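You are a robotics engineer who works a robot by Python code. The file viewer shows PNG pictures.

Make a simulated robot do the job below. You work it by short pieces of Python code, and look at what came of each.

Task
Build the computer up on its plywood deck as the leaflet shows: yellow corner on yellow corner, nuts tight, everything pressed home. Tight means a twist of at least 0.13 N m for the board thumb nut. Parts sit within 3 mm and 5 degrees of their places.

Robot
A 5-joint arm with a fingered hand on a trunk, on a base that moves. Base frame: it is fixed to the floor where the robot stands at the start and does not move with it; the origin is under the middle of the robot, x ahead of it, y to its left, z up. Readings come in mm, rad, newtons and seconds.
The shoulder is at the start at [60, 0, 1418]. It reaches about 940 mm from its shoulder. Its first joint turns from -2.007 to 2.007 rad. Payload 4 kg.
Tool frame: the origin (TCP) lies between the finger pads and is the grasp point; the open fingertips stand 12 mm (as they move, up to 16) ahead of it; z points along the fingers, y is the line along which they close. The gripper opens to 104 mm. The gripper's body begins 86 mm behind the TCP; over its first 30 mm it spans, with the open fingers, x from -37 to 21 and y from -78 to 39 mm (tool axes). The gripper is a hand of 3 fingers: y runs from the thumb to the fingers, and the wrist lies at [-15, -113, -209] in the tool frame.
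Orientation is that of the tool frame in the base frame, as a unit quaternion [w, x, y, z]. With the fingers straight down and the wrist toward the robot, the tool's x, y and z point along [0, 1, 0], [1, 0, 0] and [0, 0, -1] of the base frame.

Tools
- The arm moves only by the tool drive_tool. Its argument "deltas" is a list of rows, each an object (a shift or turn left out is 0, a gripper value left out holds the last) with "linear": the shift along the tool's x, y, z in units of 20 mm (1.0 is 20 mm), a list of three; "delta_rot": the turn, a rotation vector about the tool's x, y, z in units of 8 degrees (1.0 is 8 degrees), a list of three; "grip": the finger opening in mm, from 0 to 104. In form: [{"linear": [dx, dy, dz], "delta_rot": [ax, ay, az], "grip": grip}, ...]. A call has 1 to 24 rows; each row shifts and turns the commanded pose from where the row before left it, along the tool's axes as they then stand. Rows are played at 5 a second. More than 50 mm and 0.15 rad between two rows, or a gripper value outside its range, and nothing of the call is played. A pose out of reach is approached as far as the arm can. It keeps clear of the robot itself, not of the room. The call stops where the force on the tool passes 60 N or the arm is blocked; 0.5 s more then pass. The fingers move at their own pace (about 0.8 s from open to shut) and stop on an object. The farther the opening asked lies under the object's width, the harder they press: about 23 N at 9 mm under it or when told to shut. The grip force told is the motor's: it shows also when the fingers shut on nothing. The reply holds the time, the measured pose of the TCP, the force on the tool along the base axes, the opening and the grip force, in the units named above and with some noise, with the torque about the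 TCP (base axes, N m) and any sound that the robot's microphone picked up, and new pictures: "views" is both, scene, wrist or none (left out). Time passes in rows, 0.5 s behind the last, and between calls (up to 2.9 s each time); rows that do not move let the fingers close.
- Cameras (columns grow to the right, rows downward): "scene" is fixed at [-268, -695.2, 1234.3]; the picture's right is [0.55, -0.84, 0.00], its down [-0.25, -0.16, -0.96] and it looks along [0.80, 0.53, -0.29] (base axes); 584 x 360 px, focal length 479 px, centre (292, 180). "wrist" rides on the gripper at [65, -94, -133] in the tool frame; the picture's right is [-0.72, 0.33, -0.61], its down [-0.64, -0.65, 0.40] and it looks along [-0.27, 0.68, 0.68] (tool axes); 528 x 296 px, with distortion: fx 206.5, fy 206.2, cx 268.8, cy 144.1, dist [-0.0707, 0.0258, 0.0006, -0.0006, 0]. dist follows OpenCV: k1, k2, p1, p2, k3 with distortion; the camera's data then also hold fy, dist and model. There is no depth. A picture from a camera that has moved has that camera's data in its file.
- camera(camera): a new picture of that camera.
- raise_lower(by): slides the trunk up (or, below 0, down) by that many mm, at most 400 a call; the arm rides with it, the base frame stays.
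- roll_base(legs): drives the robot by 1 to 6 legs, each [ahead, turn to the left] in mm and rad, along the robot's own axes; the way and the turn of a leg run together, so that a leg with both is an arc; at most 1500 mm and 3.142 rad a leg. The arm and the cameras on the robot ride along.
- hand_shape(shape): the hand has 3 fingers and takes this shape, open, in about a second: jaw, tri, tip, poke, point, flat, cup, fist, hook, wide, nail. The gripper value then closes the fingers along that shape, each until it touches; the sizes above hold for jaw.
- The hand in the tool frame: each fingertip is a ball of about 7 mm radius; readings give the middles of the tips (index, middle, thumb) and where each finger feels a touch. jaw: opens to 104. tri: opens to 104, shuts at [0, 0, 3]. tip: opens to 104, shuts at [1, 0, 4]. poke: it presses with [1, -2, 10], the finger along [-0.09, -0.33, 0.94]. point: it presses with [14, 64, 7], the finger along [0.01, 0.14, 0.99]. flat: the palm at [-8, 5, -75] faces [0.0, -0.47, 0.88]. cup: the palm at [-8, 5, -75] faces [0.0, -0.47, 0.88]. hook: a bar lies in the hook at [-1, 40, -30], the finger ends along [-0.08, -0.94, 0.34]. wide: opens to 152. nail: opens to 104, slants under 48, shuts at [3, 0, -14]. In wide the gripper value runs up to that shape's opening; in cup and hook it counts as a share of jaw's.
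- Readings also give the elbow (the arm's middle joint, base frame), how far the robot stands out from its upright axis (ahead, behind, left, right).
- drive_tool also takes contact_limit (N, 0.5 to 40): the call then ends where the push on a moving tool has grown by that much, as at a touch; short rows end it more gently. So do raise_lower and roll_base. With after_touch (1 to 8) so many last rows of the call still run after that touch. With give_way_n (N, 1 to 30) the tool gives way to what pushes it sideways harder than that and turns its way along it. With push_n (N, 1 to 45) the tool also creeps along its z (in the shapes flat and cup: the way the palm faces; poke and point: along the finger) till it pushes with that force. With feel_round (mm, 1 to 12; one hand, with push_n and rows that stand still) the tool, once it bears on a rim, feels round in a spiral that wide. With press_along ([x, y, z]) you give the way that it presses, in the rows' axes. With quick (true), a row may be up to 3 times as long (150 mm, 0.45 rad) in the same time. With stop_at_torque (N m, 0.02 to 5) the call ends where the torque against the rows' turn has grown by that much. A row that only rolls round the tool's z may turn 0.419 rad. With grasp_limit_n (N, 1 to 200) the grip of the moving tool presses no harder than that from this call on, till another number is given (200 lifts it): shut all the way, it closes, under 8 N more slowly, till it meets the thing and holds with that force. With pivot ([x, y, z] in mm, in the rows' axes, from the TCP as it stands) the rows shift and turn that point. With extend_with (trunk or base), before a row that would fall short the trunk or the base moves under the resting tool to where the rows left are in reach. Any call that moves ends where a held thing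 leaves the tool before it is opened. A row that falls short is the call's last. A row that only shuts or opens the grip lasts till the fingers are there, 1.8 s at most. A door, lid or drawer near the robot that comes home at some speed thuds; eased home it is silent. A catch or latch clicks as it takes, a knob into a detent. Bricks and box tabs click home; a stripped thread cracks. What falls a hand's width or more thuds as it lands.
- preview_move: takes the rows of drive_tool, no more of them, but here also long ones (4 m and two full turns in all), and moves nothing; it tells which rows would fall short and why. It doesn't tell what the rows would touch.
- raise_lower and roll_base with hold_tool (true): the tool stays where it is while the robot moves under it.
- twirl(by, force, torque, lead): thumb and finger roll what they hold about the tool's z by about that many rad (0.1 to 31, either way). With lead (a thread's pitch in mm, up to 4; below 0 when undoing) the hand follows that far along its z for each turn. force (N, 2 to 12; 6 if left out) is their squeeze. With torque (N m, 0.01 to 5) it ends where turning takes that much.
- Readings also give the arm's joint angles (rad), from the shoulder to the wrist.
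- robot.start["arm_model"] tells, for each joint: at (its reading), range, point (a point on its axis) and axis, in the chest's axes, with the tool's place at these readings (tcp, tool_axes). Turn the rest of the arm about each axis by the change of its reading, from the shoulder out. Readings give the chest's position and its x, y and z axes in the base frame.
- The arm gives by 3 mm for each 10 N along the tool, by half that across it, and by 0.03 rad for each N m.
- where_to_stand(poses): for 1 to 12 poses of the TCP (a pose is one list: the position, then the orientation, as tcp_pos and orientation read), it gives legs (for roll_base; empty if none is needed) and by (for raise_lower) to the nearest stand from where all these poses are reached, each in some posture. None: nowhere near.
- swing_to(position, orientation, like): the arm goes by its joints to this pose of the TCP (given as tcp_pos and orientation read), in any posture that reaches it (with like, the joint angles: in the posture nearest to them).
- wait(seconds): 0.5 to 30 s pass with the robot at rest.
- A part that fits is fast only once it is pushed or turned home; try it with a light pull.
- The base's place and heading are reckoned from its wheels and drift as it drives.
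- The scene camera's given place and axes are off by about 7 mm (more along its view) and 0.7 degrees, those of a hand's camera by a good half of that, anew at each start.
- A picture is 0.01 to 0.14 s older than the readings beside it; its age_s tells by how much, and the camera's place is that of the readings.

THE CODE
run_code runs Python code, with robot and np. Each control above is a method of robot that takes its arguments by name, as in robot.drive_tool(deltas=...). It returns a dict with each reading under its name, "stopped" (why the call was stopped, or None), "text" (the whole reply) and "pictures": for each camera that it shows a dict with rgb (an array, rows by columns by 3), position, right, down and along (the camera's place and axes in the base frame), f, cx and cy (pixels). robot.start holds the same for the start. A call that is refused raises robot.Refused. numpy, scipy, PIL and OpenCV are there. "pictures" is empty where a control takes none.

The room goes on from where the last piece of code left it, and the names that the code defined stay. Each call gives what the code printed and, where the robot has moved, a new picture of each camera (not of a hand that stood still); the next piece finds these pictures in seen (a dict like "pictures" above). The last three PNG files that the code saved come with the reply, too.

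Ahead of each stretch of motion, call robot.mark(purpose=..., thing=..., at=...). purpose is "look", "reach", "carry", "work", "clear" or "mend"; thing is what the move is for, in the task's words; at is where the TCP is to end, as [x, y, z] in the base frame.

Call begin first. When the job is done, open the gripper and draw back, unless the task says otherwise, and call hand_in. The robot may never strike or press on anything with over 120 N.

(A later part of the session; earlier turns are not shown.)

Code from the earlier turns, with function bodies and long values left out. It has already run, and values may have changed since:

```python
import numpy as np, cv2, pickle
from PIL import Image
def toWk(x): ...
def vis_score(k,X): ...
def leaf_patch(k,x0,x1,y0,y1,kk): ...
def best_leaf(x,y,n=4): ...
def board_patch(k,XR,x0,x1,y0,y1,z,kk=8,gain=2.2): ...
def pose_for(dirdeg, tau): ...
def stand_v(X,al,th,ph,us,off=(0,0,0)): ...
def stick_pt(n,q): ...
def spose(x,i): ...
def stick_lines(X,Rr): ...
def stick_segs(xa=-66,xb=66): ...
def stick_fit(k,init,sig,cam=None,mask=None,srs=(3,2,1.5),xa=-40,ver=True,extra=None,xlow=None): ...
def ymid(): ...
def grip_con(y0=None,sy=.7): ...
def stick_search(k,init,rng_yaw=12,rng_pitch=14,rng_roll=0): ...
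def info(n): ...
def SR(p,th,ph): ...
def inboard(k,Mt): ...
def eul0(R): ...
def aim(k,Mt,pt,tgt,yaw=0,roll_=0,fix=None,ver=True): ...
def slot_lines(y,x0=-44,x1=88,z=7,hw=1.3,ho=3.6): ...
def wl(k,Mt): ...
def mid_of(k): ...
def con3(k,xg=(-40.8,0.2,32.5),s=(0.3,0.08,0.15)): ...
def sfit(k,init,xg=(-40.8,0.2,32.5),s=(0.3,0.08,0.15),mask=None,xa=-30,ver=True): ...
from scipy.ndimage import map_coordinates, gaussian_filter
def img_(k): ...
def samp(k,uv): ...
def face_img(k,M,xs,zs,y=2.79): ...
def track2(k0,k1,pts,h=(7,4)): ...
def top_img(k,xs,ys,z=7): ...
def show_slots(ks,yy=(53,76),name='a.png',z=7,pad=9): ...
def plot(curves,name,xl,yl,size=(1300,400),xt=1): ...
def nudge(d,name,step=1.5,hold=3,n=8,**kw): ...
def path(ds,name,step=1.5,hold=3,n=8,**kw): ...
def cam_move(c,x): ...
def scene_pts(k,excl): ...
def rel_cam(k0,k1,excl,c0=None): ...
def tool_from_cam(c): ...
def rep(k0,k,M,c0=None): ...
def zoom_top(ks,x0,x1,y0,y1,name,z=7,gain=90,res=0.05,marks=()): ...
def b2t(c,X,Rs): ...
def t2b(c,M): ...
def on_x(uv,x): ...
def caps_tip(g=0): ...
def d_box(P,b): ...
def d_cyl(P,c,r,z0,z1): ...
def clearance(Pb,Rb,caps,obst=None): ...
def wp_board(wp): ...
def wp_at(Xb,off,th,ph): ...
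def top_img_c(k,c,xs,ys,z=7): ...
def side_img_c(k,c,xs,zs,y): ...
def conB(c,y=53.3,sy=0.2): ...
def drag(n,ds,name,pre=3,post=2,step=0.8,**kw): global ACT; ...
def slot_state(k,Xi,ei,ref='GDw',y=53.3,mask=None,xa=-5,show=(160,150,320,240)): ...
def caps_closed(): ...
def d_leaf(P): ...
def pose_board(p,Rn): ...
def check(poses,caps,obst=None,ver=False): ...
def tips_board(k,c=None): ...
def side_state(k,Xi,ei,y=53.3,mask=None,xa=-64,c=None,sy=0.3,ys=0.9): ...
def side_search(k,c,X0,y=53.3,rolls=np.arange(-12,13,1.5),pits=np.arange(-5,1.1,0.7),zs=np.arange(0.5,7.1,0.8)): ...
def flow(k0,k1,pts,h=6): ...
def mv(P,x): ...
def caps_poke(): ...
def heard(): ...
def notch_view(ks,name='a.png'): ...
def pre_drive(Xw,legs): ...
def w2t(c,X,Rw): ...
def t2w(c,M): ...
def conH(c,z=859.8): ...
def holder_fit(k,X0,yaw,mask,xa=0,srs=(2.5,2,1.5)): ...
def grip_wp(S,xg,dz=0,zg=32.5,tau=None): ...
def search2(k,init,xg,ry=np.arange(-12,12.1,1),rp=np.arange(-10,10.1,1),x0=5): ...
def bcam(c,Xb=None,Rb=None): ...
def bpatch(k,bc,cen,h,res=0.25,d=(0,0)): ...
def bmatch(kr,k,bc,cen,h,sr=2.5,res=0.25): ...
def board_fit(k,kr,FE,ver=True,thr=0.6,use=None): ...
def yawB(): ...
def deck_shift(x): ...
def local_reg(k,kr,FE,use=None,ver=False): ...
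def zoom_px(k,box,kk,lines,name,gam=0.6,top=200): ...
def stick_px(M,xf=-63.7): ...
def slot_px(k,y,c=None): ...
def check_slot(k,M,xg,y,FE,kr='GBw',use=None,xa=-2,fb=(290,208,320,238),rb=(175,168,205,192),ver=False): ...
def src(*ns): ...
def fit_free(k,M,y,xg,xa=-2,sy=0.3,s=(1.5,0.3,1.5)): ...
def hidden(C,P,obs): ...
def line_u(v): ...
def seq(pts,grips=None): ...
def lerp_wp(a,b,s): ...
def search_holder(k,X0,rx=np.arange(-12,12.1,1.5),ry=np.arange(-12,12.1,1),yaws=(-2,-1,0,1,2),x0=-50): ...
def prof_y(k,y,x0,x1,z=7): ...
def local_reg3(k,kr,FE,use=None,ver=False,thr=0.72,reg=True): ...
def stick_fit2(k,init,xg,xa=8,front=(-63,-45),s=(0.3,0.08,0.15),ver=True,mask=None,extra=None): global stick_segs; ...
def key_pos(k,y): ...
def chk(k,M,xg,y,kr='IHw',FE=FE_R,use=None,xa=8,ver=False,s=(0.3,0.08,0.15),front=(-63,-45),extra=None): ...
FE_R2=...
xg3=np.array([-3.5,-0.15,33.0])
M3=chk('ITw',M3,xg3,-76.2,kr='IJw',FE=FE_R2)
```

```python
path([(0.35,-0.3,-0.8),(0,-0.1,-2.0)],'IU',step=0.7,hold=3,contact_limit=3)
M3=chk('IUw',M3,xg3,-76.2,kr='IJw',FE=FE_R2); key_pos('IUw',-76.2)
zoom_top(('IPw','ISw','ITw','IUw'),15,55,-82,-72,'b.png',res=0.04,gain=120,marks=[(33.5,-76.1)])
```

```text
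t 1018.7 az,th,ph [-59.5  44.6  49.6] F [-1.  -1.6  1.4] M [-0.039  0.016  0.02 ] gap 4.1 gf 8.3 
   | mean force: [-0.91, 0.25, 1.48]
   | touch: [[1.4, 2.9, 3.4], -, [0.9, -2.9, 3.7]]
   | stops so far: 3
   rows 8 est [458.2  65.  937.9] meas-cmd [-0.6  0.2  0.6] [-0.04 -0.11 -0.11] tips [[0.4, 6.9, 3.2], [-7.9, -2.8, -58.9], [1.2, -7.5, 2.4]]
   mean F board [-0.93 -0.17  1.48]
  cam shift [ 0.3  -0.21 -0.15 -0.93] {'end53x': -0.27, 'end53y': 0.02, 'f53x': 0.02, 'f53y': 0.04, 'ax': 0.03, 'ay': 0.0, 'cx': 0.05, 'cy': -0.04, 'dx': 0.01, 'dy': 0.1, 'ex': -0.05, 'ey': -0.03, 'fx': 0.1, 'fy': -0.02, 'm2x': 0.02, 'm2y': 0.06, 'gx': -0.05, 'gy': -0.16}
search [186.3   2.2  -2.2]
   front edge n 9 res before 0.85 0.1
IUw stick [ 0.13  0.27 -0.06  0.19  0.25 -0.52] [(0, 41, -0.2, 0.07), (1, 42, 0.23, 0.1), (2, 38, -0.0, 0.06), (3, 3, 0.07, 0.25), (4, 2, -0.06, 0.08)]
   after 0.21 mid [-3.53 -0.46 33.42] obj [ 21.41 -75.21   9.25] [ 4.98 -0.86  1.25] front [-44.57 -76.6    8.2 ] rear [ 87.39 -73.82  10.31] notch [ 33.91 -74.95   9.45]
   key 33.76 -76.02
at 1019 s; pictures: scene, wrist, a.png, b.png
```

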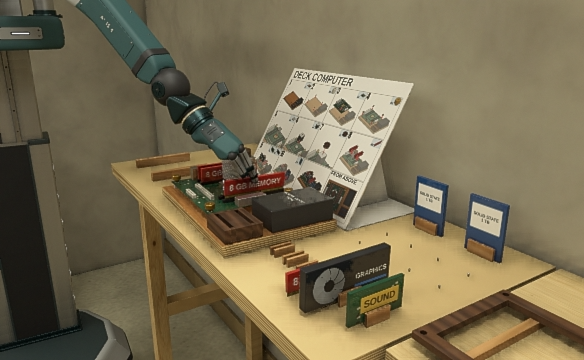

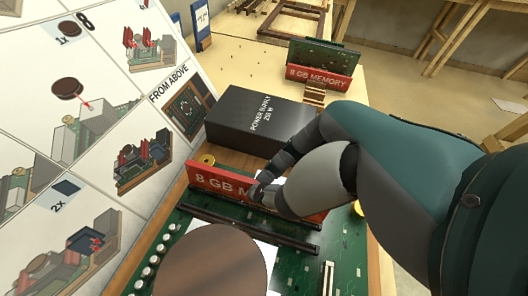

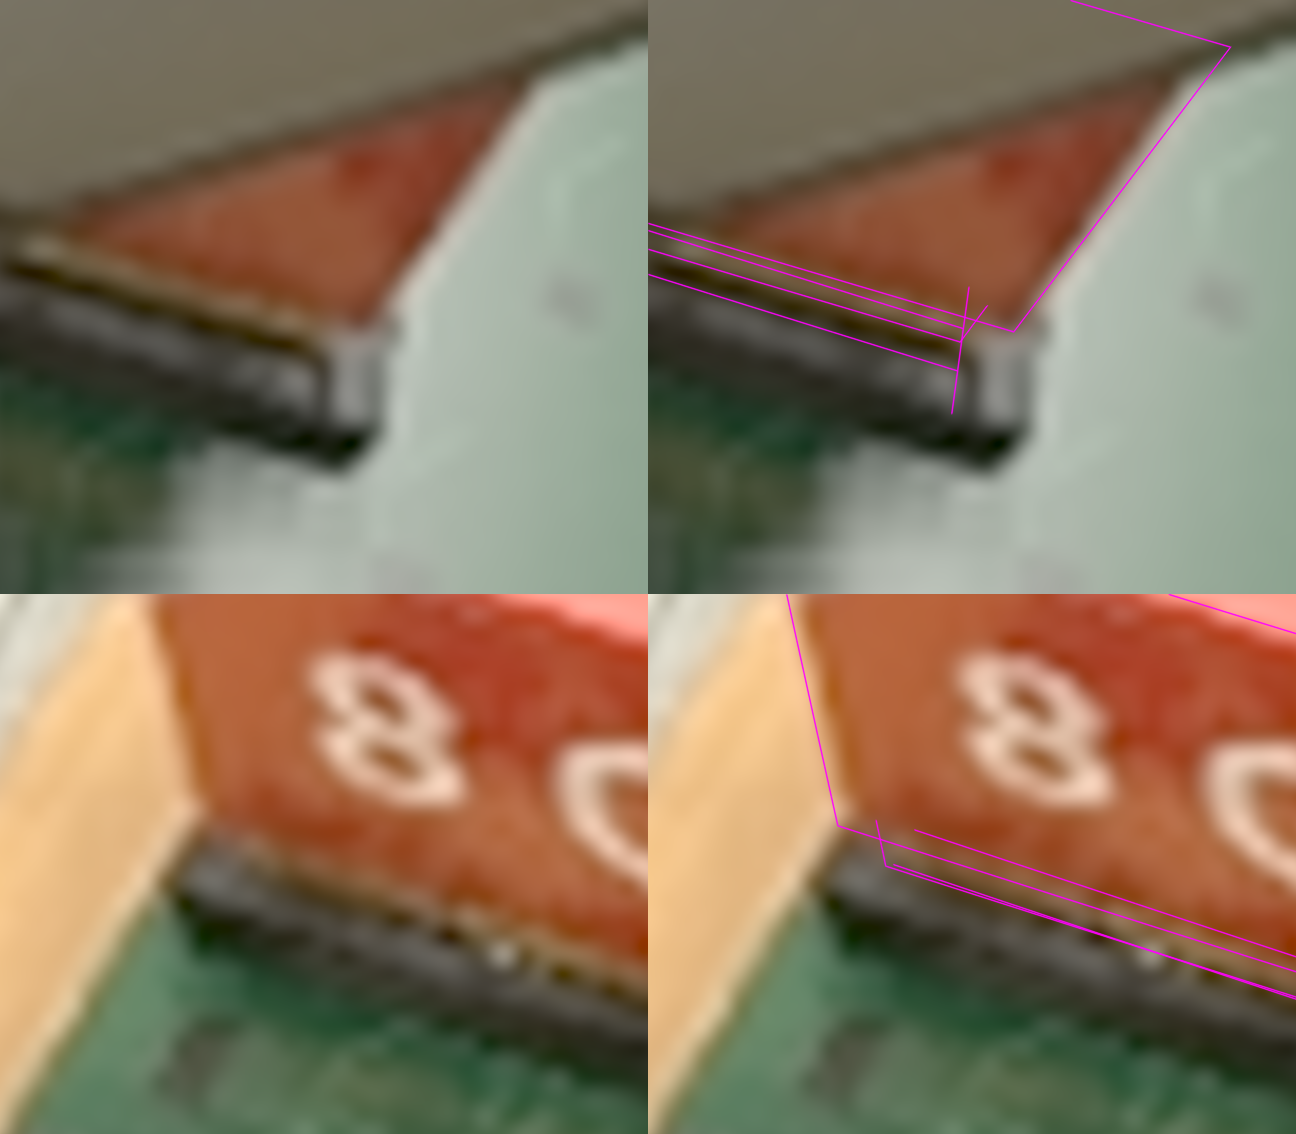

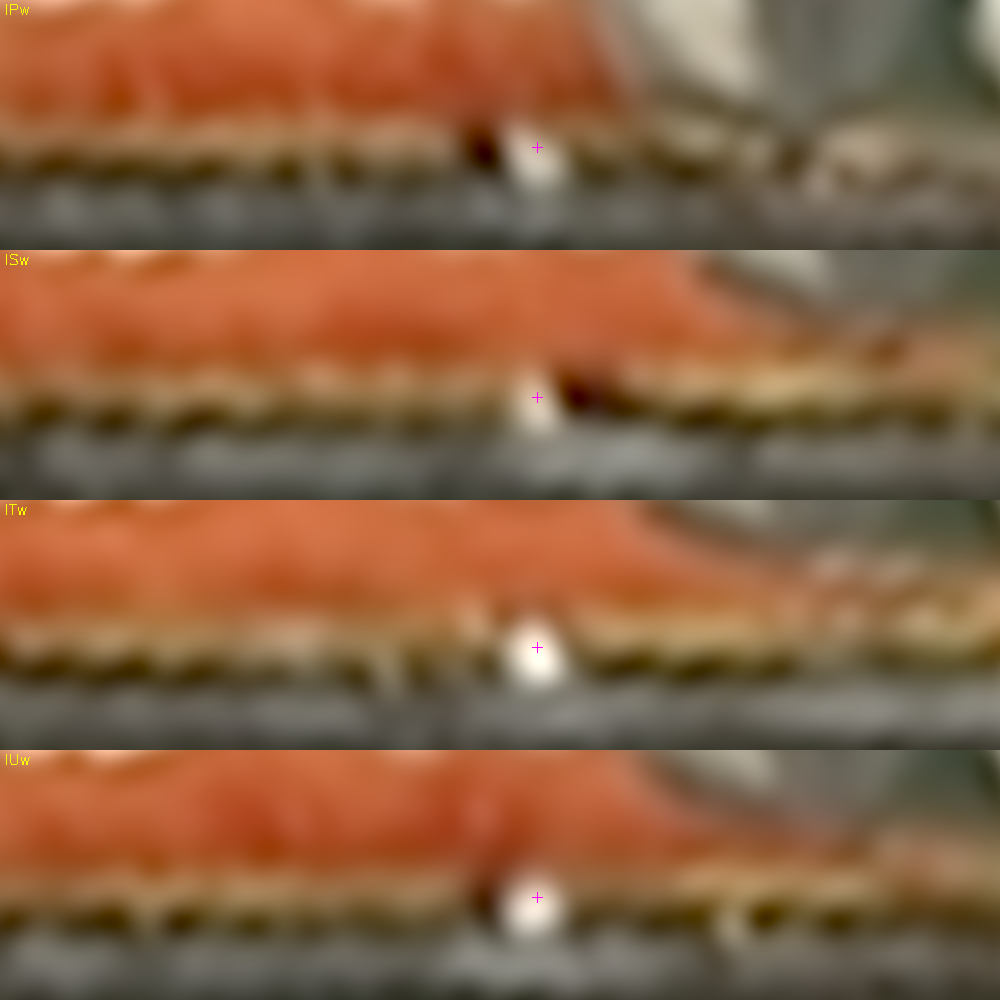

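```python
def stretch(ks,y,name,x0=-50,x1=95,dy=(-8,6),rx=0.11,ry=0.06,gain=130,sm=2.0):
    out=[]
    for k in ks:
        xs=np.arange(x1,x0,-rx); ys=np.arange(y+dy[0],y+dy[1],ry)
        I=top_img(k,xs,ys,7).astype(float); I=gaussian_filter(I,(0,sm/rx,0))
        I=np.clip(255*(np.clip(I,0,255)/gain)**0.7,0,255).astype(np.uint8).copy()
        for x in range(-40,90,10): cv2.drawMarker(I,(int((x1-x)/rx),int((0.0042*(x-16)-dy[0])/ry)),(255,0,255),cv2.MARKER_CROSS,7,1)
        cv2.putText(I,k,(4,14),0,0.5,(255,255,0)); out.append(I)
    Image.fromarray(np.vstack(out)).save(name)
stretch(('IJw','IKw','IOw','IPw','IQw'),-76.15,'a.png',sm=1.0)
stretch(('IRw','ISw','ITw','IUw'),-76.15,'b.png',sm=1.0)
stretch(('HUw','HVw','HWw','HXw','HZw'),76.25,'c.png',sm=1.0)
```

```text
at 1019 s; pictures: a.png, b.png, c.png
```

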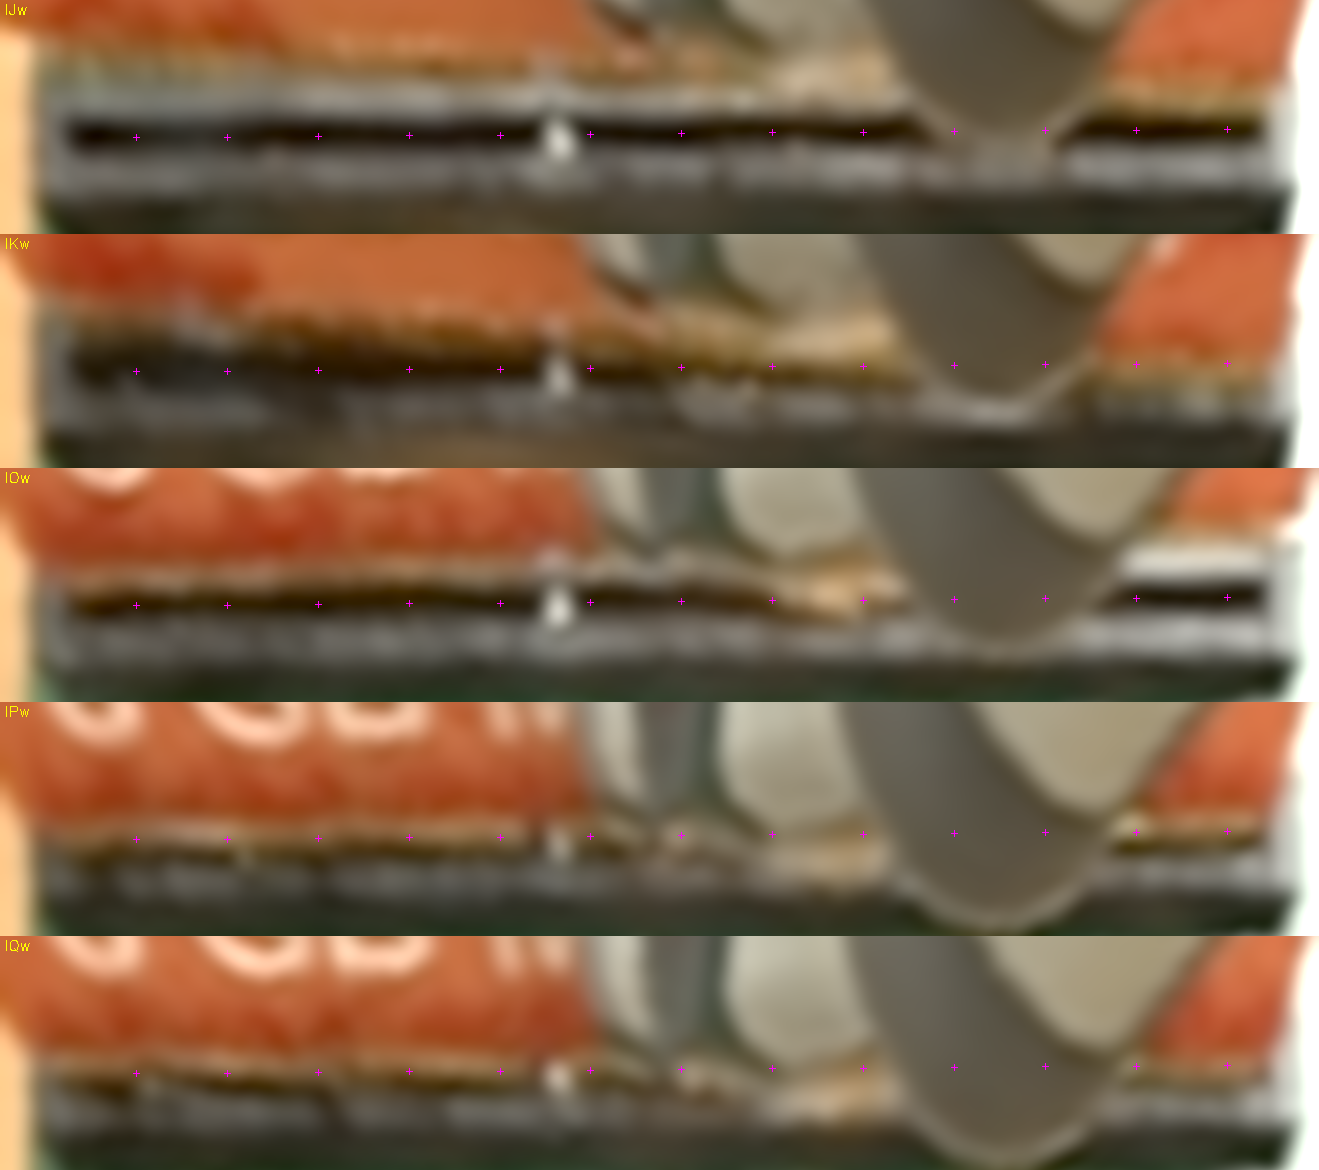

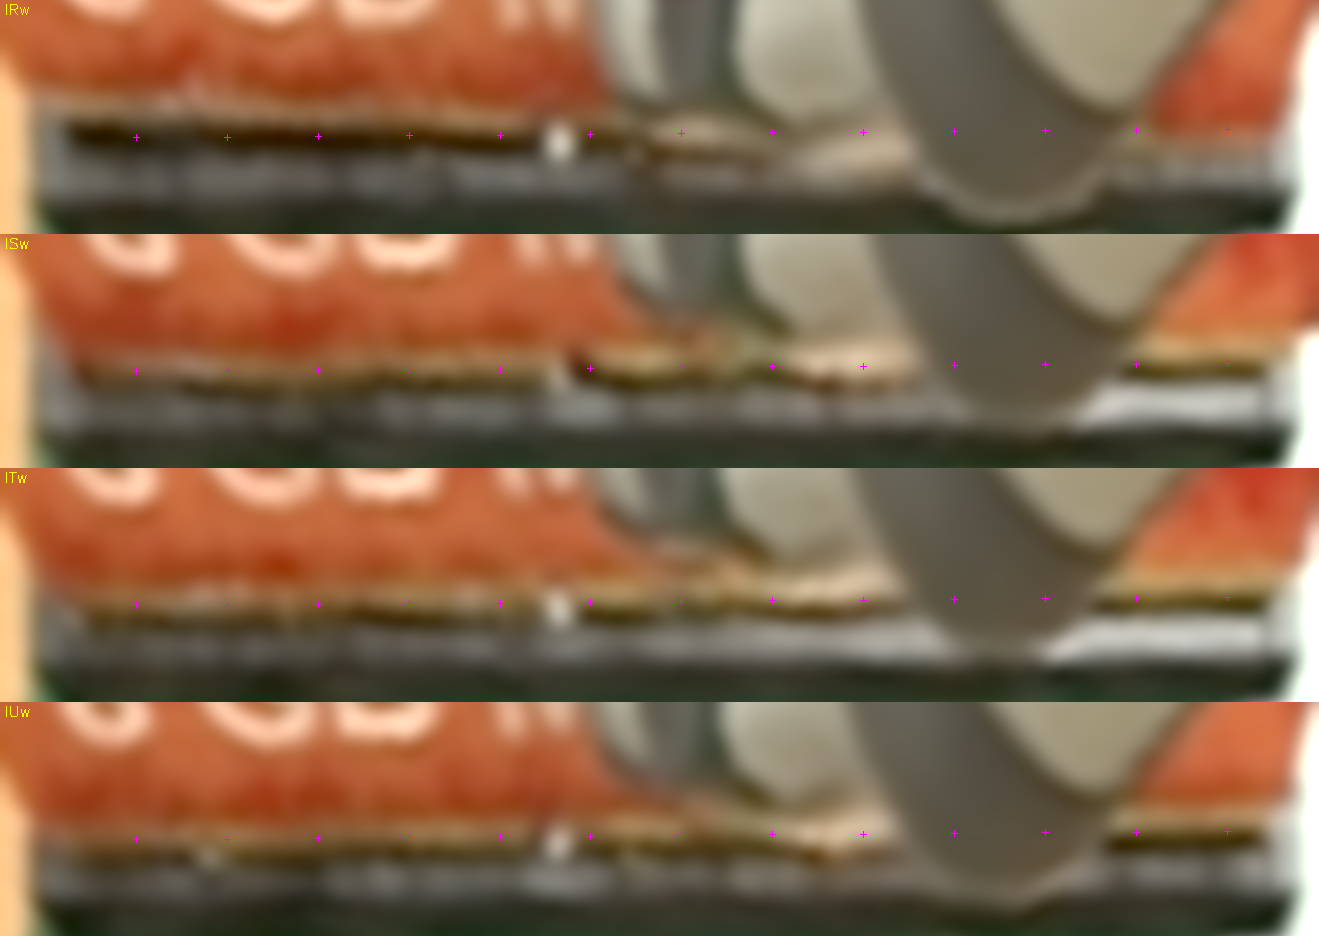

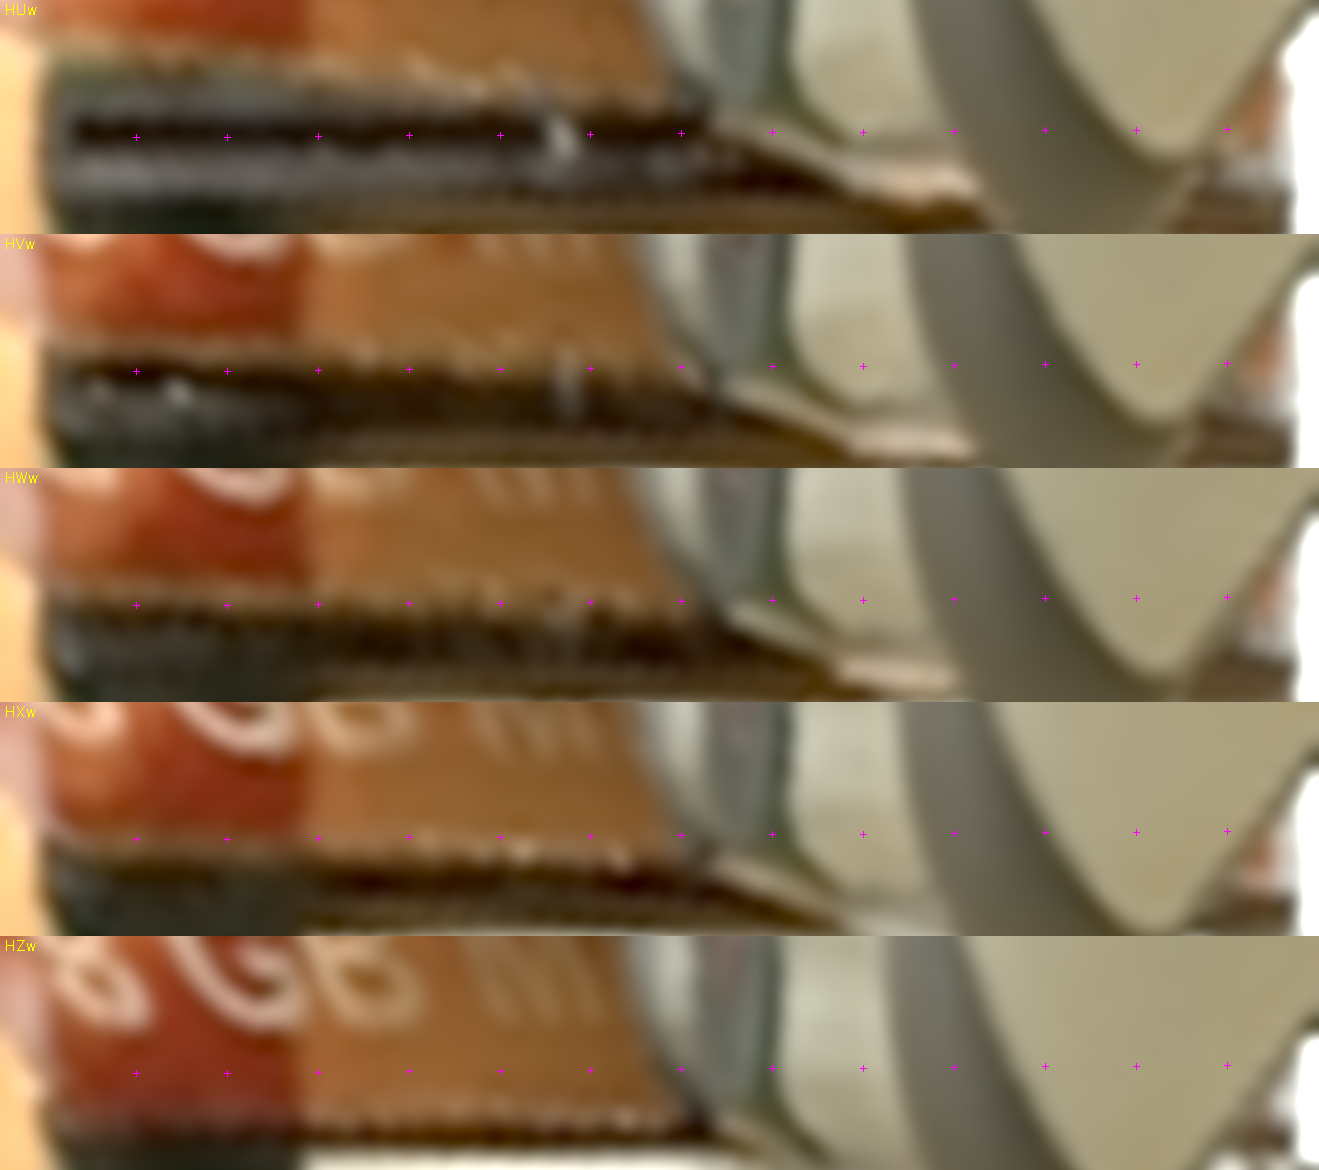

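```python
drag(2,[(-2.2,0.5,0),(0,0.5,0)],'IV',pre=0,post=2,step=0.35)
print(heard())
M3=chk('IVw',M3,xg3,-76.2,kr='IJw',FE=FE_R2); key_pos('IVw',-76.2)
stretch(('IPw','IUw','IVw'),-76.15,'b.png',sm=0.5)
```

```text
t 1021.1 az,th,ph [-59.6  44.7  49.6] F [ 0.3 -1.2  1.1] M [-0.009 -0.004  0.05 ] gap 2.6 gf 8.2 
   | mean force: [1.01, -0.64, 1.36]
   | touch: [[1.7, 3.2, 3.5], -, [0.1, -3.9, 2.7]]
   | stops so far: 3
   tips [[1.4, 5.5, 3.0], [-7.9, -2.8, -58.9], [1.4, -7.8, 3.2]]
['mean force: [1.01, -0.64, 1.36]']
  cam shift [ 0.25 -0.19 -0.14 -0.73] {'end53x': -0.13, 'end53y': -0.2, 'f53x': -0.05, 'f53y': 0.02, 'ax': 0.02, 'ay': 0.01, 'cx': 0.07, 'cy': 0.0, 'dx': -0.01, 'dy': 0.01, 'ex': 0.0, 'ey': -0.08, 'fx': 0.19, 'fy': 0.08, 'm2x': -0.04, 'm2y': 0.07}
search [186.2   0.8  -0.8]
   front edge n 9 res before 0.82 0.07
IVw stick [ 0.12  0.43  0.22  0.13  0.4  -0.59] [(0, 42, -0.2, 0.06), (1, 43, 0.26, 0.08), (2, 38, 0.0, 0.08), (3, 3, 0.07, 0.22), (4, 2, -0.08, 0.03)]
   after 0.16 mid [-3.47 -0.71 33.35] obj [ 20.87 -75.03   8.7 ] [ 3.34 -1.67  0.83] front [-45.09 -75.92   6.75] rear [ 86.84 -74.13  10.65] notch [ 33.37 -74.86   9.07]
   key 33.73 -76.01
at 1021 s; pictures: scene, wrist, a.png, b.png
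```

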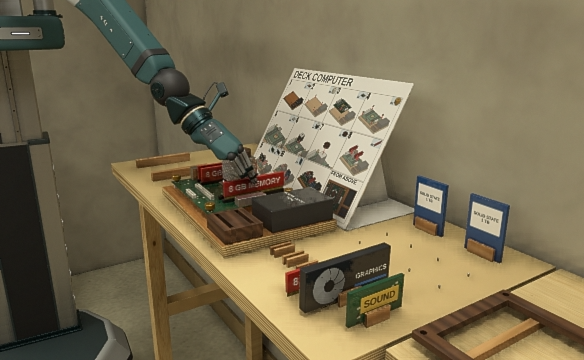

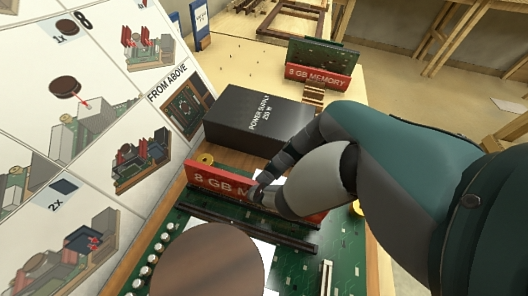

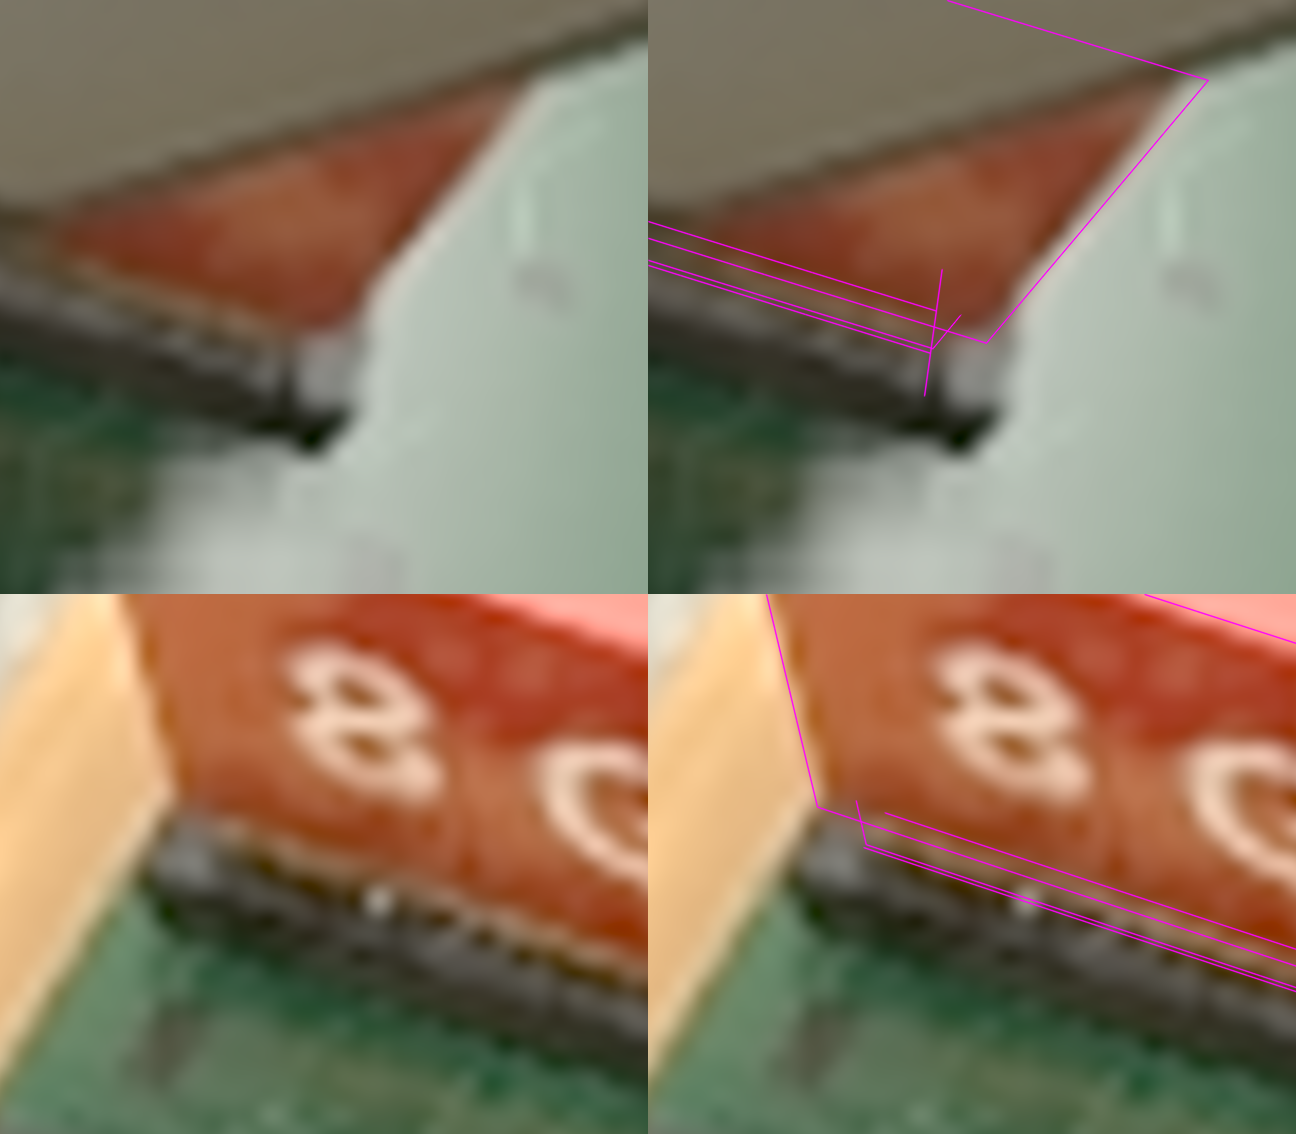

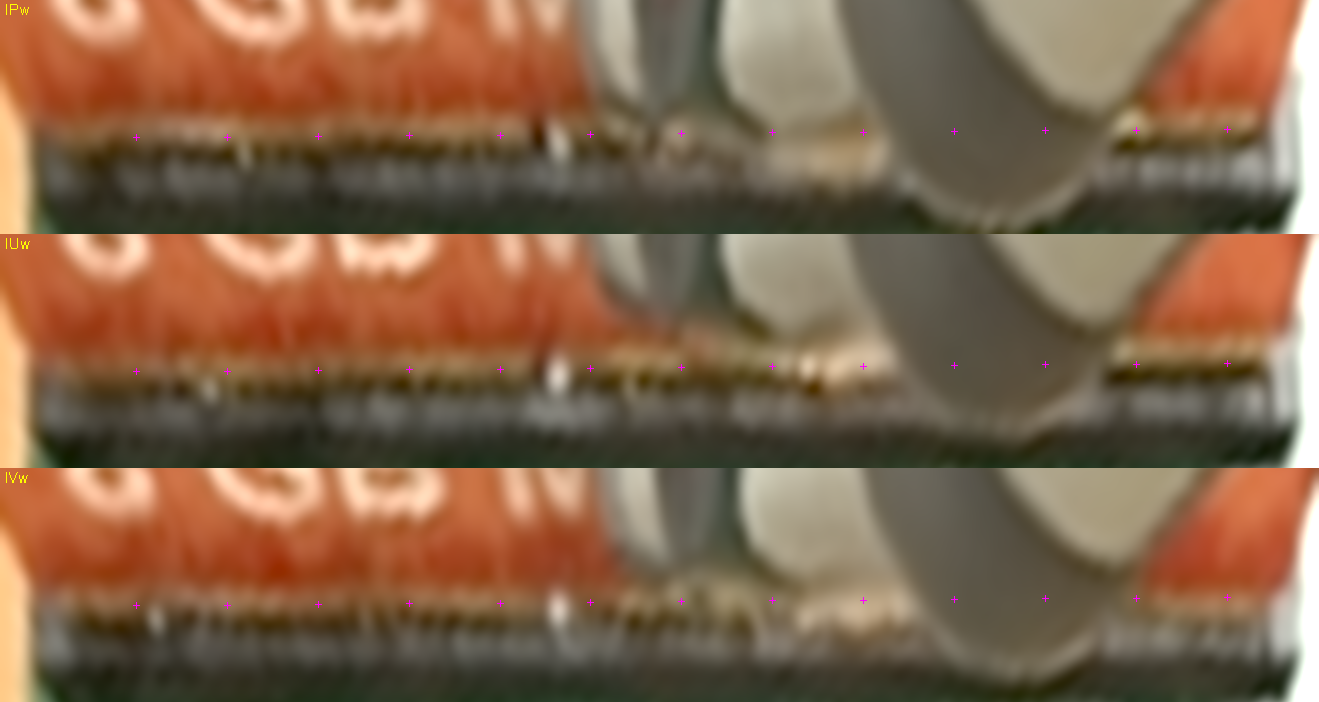

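```python
zoom_top(('IPw','ITw','IUw','IVw'),25,43,-80,-73,'b.png',res=0.025,gain=140,marks=[(33.5,-76.1)])
def notch_prof(k,y):
    xs=np.arange(28,40,0.25); out=[]
    for yy in (y-0.9,y-0.3,y+0.6):
        I=top_img(k,xs,np.array([yy-0.1,yy,yy+0.1]),7); I=I if I.shape[0]==3 else I.transpose(1,0,2); out.append(I.mean(0))
    return xs,out
for k in ('IPw','ITw','IUw','IVw'):
    xs,o=notch_prof(k,-76.1); print(k); print('  R',o[1][::2,0].round(0).astype(int)); print('  B',o[1][::2,2].round(0).astype(int))
print('  x',xs[::2])
```

```text
IPw
  R [47 40 37 39 43 47 49 46 45 52 62 73 81 68 40 22 23 33 48 59 61 62 65 68]
  B [25 17 13 13 16 18 20 16 14 22 32 44 53 42 14 -4 -4  4 18 26 26 26 29 31]
ITw
  R [ 70  65  61  62  67  68  64  57  51  60  91 115 108  81  61  59  63  60  54  52  53  53  57  60]
  B [32 27 23 24 29 31 28 22 18 29 62 87 79 52 30 25 27 23 16 14 15 16 19 23]
IUw
  R [56 52 52 50 48 47 48 49 52 63 83 95 86 64 40 28 32 43 53 59 62 62 59 57]
  B [20 18 18 17 15 14 15 17 20 31 53 66 58 36 14  2  3 12 19 23 25 24 22 19]
IVw
  R [52 52 51 50 48 48 49 49 52 61 77 92 90 69 51 49 54 56 57 59 62 64 65 63]
  B [16 16 15 13 12 13 14 14 18 29 46 61 58 36 18 14 17 18 18 19 21 23 23 21]
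  x [28.  28.5 29.  29.5 30.  30.5 31.  31.5 32.  32.5 33.  33.5 34.  34.5 35.  35.5 36.  36.5 37.  37.5 38.  38.5 39.  39.5]
at 1021 s; pictures: b.png
```

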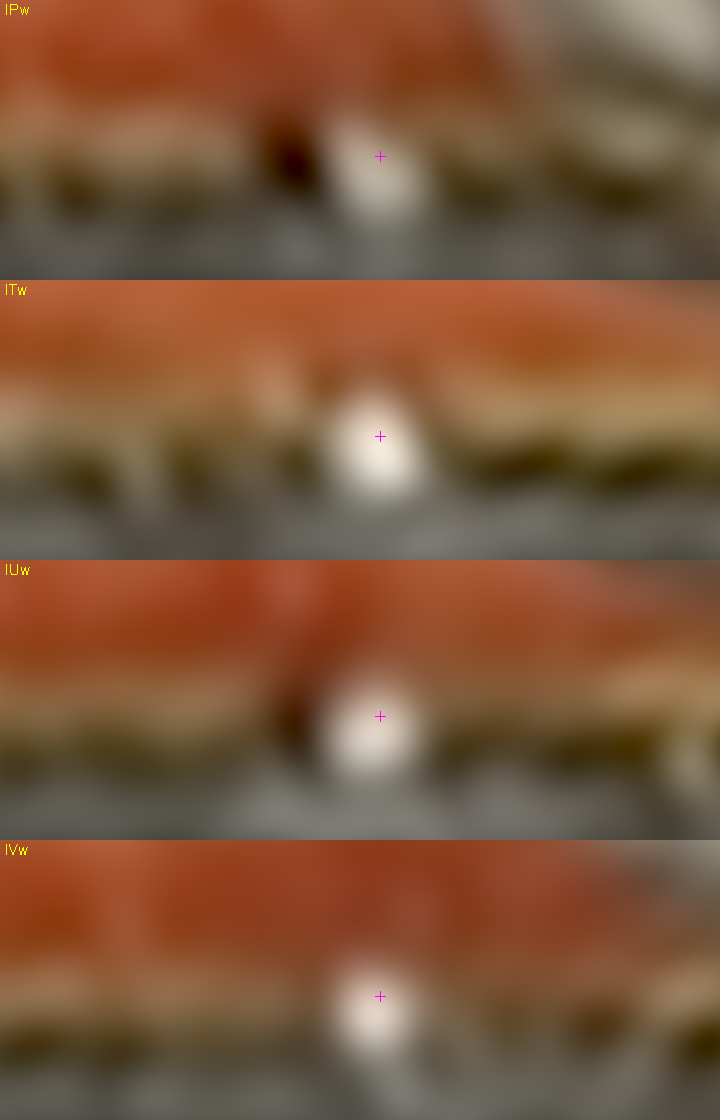

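```python
drag(7,[(0.6,0.3,0)],'IW',pre=1,post=3,step=0.3,grasp_limit_n=14)
print(heard())
M3=chk('IWw',M3,xg3,-76.2,kr='IJw',FE=FE_R2,s=(1,0.3,1)); key_pos('IWw',-76.2)
stretch(('IUw','IVw','IWw'),-76.15,'b.png',sm=0.5)
```

```text
t 1022.7 az,th,ph [-59.6  44.6  49.7] F [-0.6 -0.1  5.9] M [ 0.041  0.006 -0.05 ] gap 2.3 gf 13.9 
   | mean force: [-0.99, 0.74, 5.74]
   | touch: [[3.6, 3.3, 3.0], -, [2.1, -3.2, 2.4]]
   | stops so far: 3
   tips [[2.8, 6.1, 3.2], [-7.9, -2.8, -58.9], [2.2, -7.4, 2.7]]
['mean force: [-0.99, 0.74, 5.74]']
  cam shift [ 0.07 -0.12 -0.05 -0.37] {'end53x': -0.06, 'end53y': -0.05, 'f53x': -0.01, 'f53y': -0.02, 'ax': -0.02, 'ay': 0.03, 'cx': 0.03, 'cy': 0.07, 'dx': 0.09, 'dy': -0.04, 'ex': 0.03, 'ey': -0.11, 'fx': 0.29, 'fy': -0.02, 'm2x': -0.06, 'm2y': 0.04, 'hx': -0.15, 'hy': 0.11}
search [190.2   0.    0.8]
   front edge n 10 res before 0.68 0.14
IWw stick [ 0.79  0.28  0.14  0.33  1.35 -1.1 ] [(0, 42, -0.22, 0.1), (1, 43, 0.2, 0.1), (2, 38, -0.0, 0.07), (3, 3, 0.01, 0.22), (4, 2, -0.11, 0.03)]
   after 0.07 mid [-2.6  -0.45 33.23] obj [ 21.08 -75.25   7.72] [ 4.27 -2.3   1.35] front [-44.85 -76.7    5.02] rear [ 87.01 -73.8   10.42] notch [ 33.57 -74.98   8.23]
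   key 33.51 -76.09
at 1023 s; pictures: scene, wrist, a.png, b.png
```

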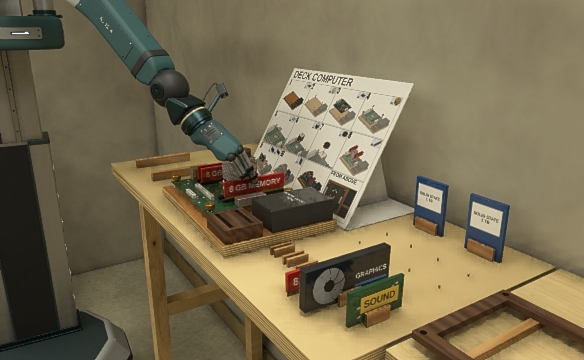

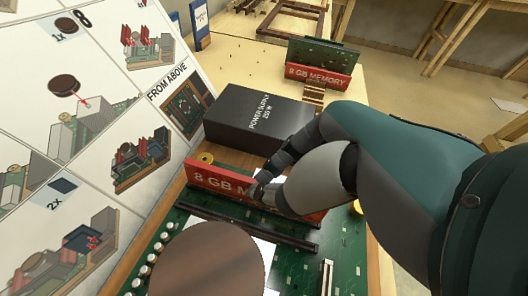

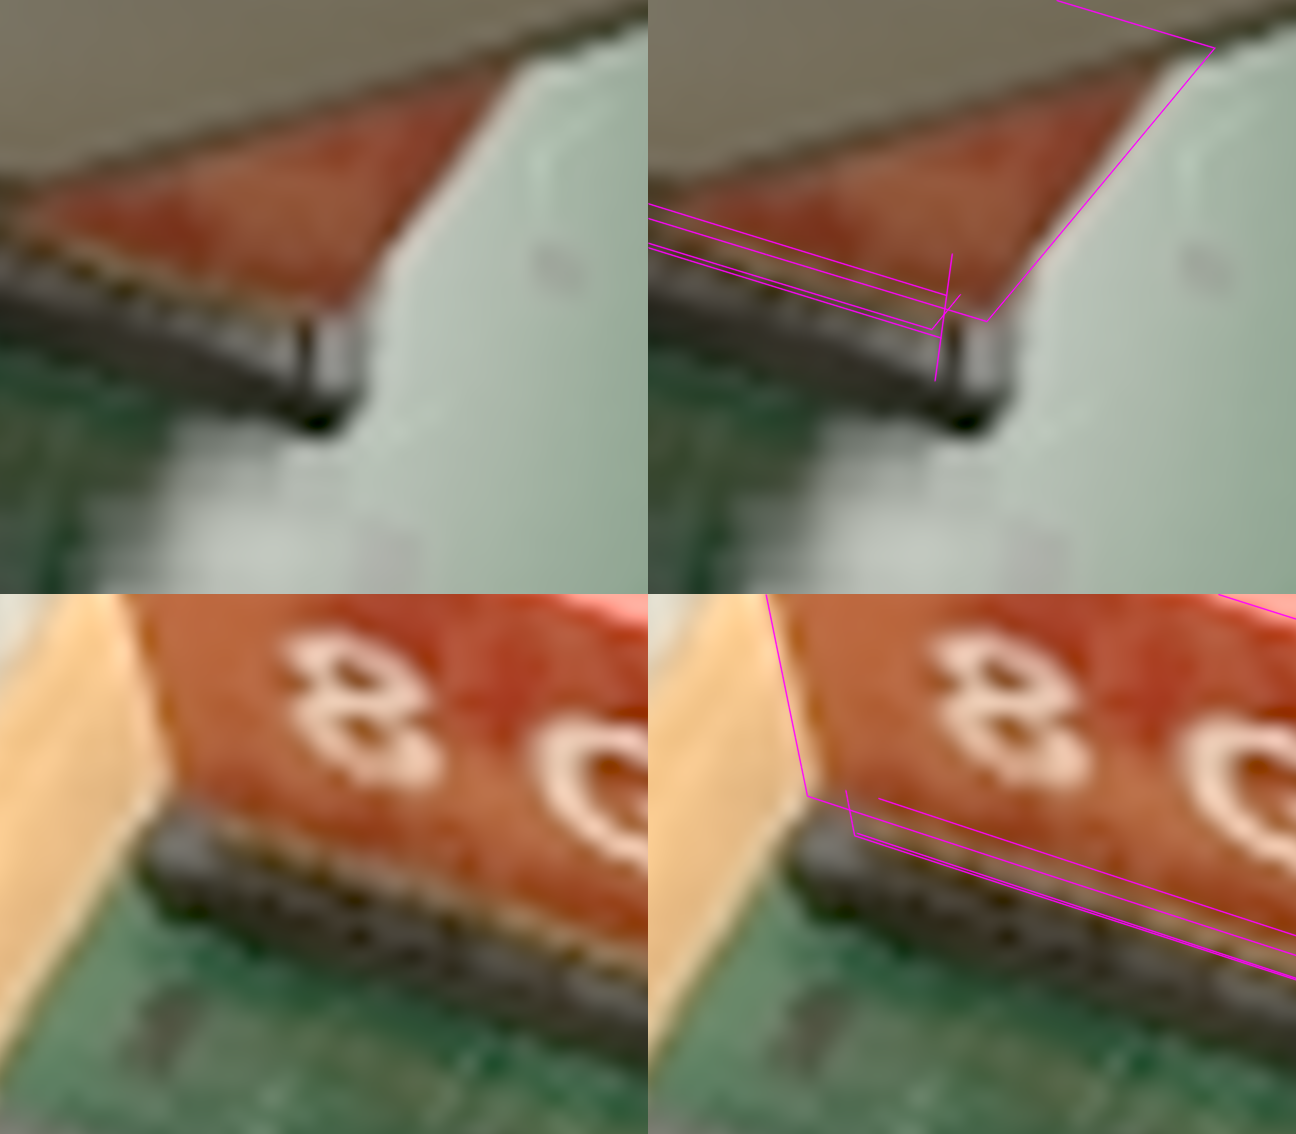

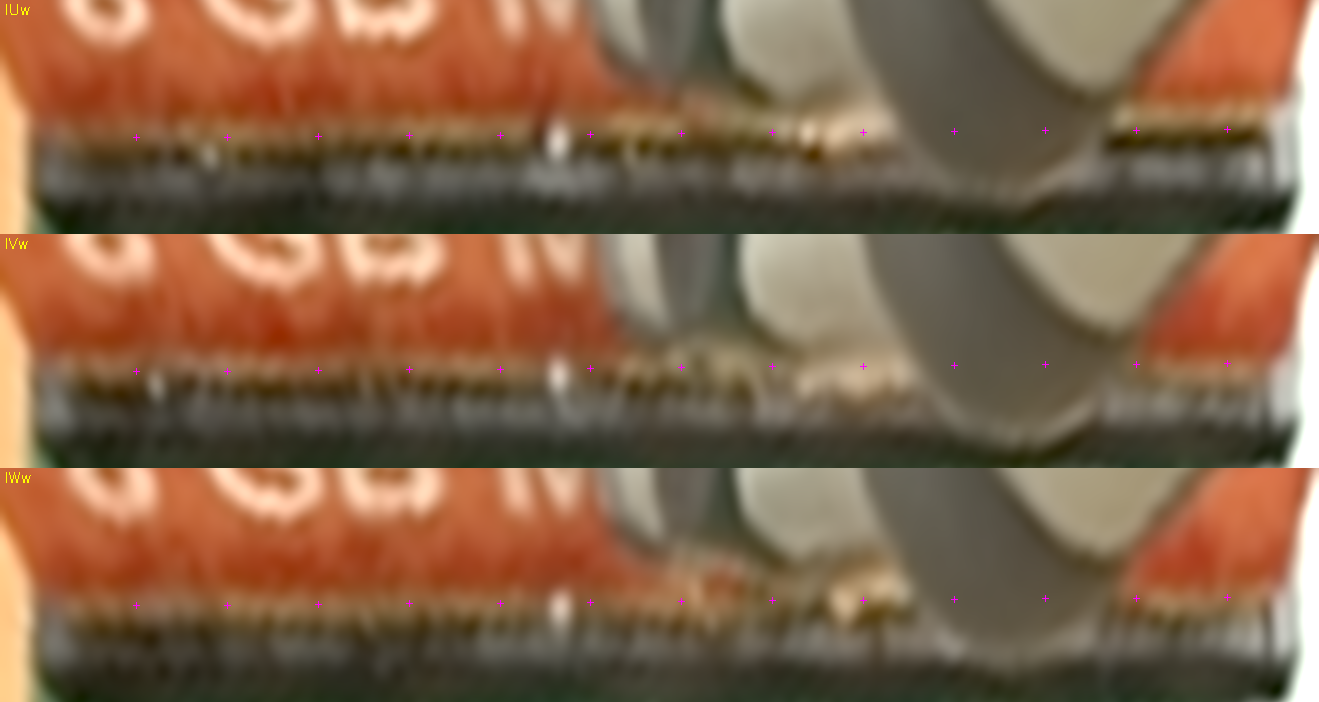

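```python
drag(16,[(0.0,0.7,0)],'IX',pre=1,post=4,step=0.35,grasp_limit_n=22)
print(heard())
M3=chk('IXw',M3,(-3,-0.3,32.8),-76.2,kr='IJw',FE=FE_R2,s=(1,0.3,1)); key_pos('IXw',-76.2)
stretch(('IVw','IWw','IXw'),-76.15,'b.png',sm=0.5)
```

```text
t 1024.3 az,th,ph [-59.6  44.1  49.6] F [-2.3 -1.7 15.9] M [ 0.01 -0.05  0.04] gap 2.4 gf 21.9 
   | mean force: [-1.69, -0.58, 14.07]
   | touch: [[0.8, 4.6, 3.7], -, [1.8, -2.8, 2.1]]
   | stops so far: 3
   tips [[0.6, 5.8, 3.2], [-7.9, -2.8, -58.9], [1.2, -5.2, 1.9]]
['mean force: [-1.69, -0.58, 14.07]']
  cam shift [ 0.36 -0.13 -0.13 -0.83] {'end53x': -0.14, 'end53y': -0.02, 'f53x': 0.08, 'f53y': 0.06, 'g53y': -0.03, 'ax': 0.03, 'ay': 0.03, 'cx': 0.01, 'cy': 0.01, 'dx': -0.09, 'dy': 0.06, 'ex': 0.07, 'ey': -0.02, 'fx': 0.16, 'fy': 0.02, 'm2x': -0.1, 'm2y': -0.03, 'gx': -0.03, 'gy': -0.1}
search [194.1   0.8  -2.2]
   front edge n 10 res before 0.73 0.12
IXw stick [ 0.73  0.3   0.14  0.39  1.44 -1.28] [(0, 43, -0.21, 0.11), (1, 43, 0.16, 0.12), (2, 39, -0.0, 0.06), (3, 2, 0.02, 0.1), (4, 2, -0.02, 0.06)]
   after 0.09 mid [-2.94 -0.5  32.55] obj [ 21.6  -75.35   5.48] [ 6.57 -4.32  2.18] front [-44.16 -77.57   0.37] rear [ 87.37 -73.13  10.58] notch [ 34.06 -74.93   6.44]
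   key 33.66 -75.82
at 1024 s; pictures: scene, wrist, a.png, b.png
```

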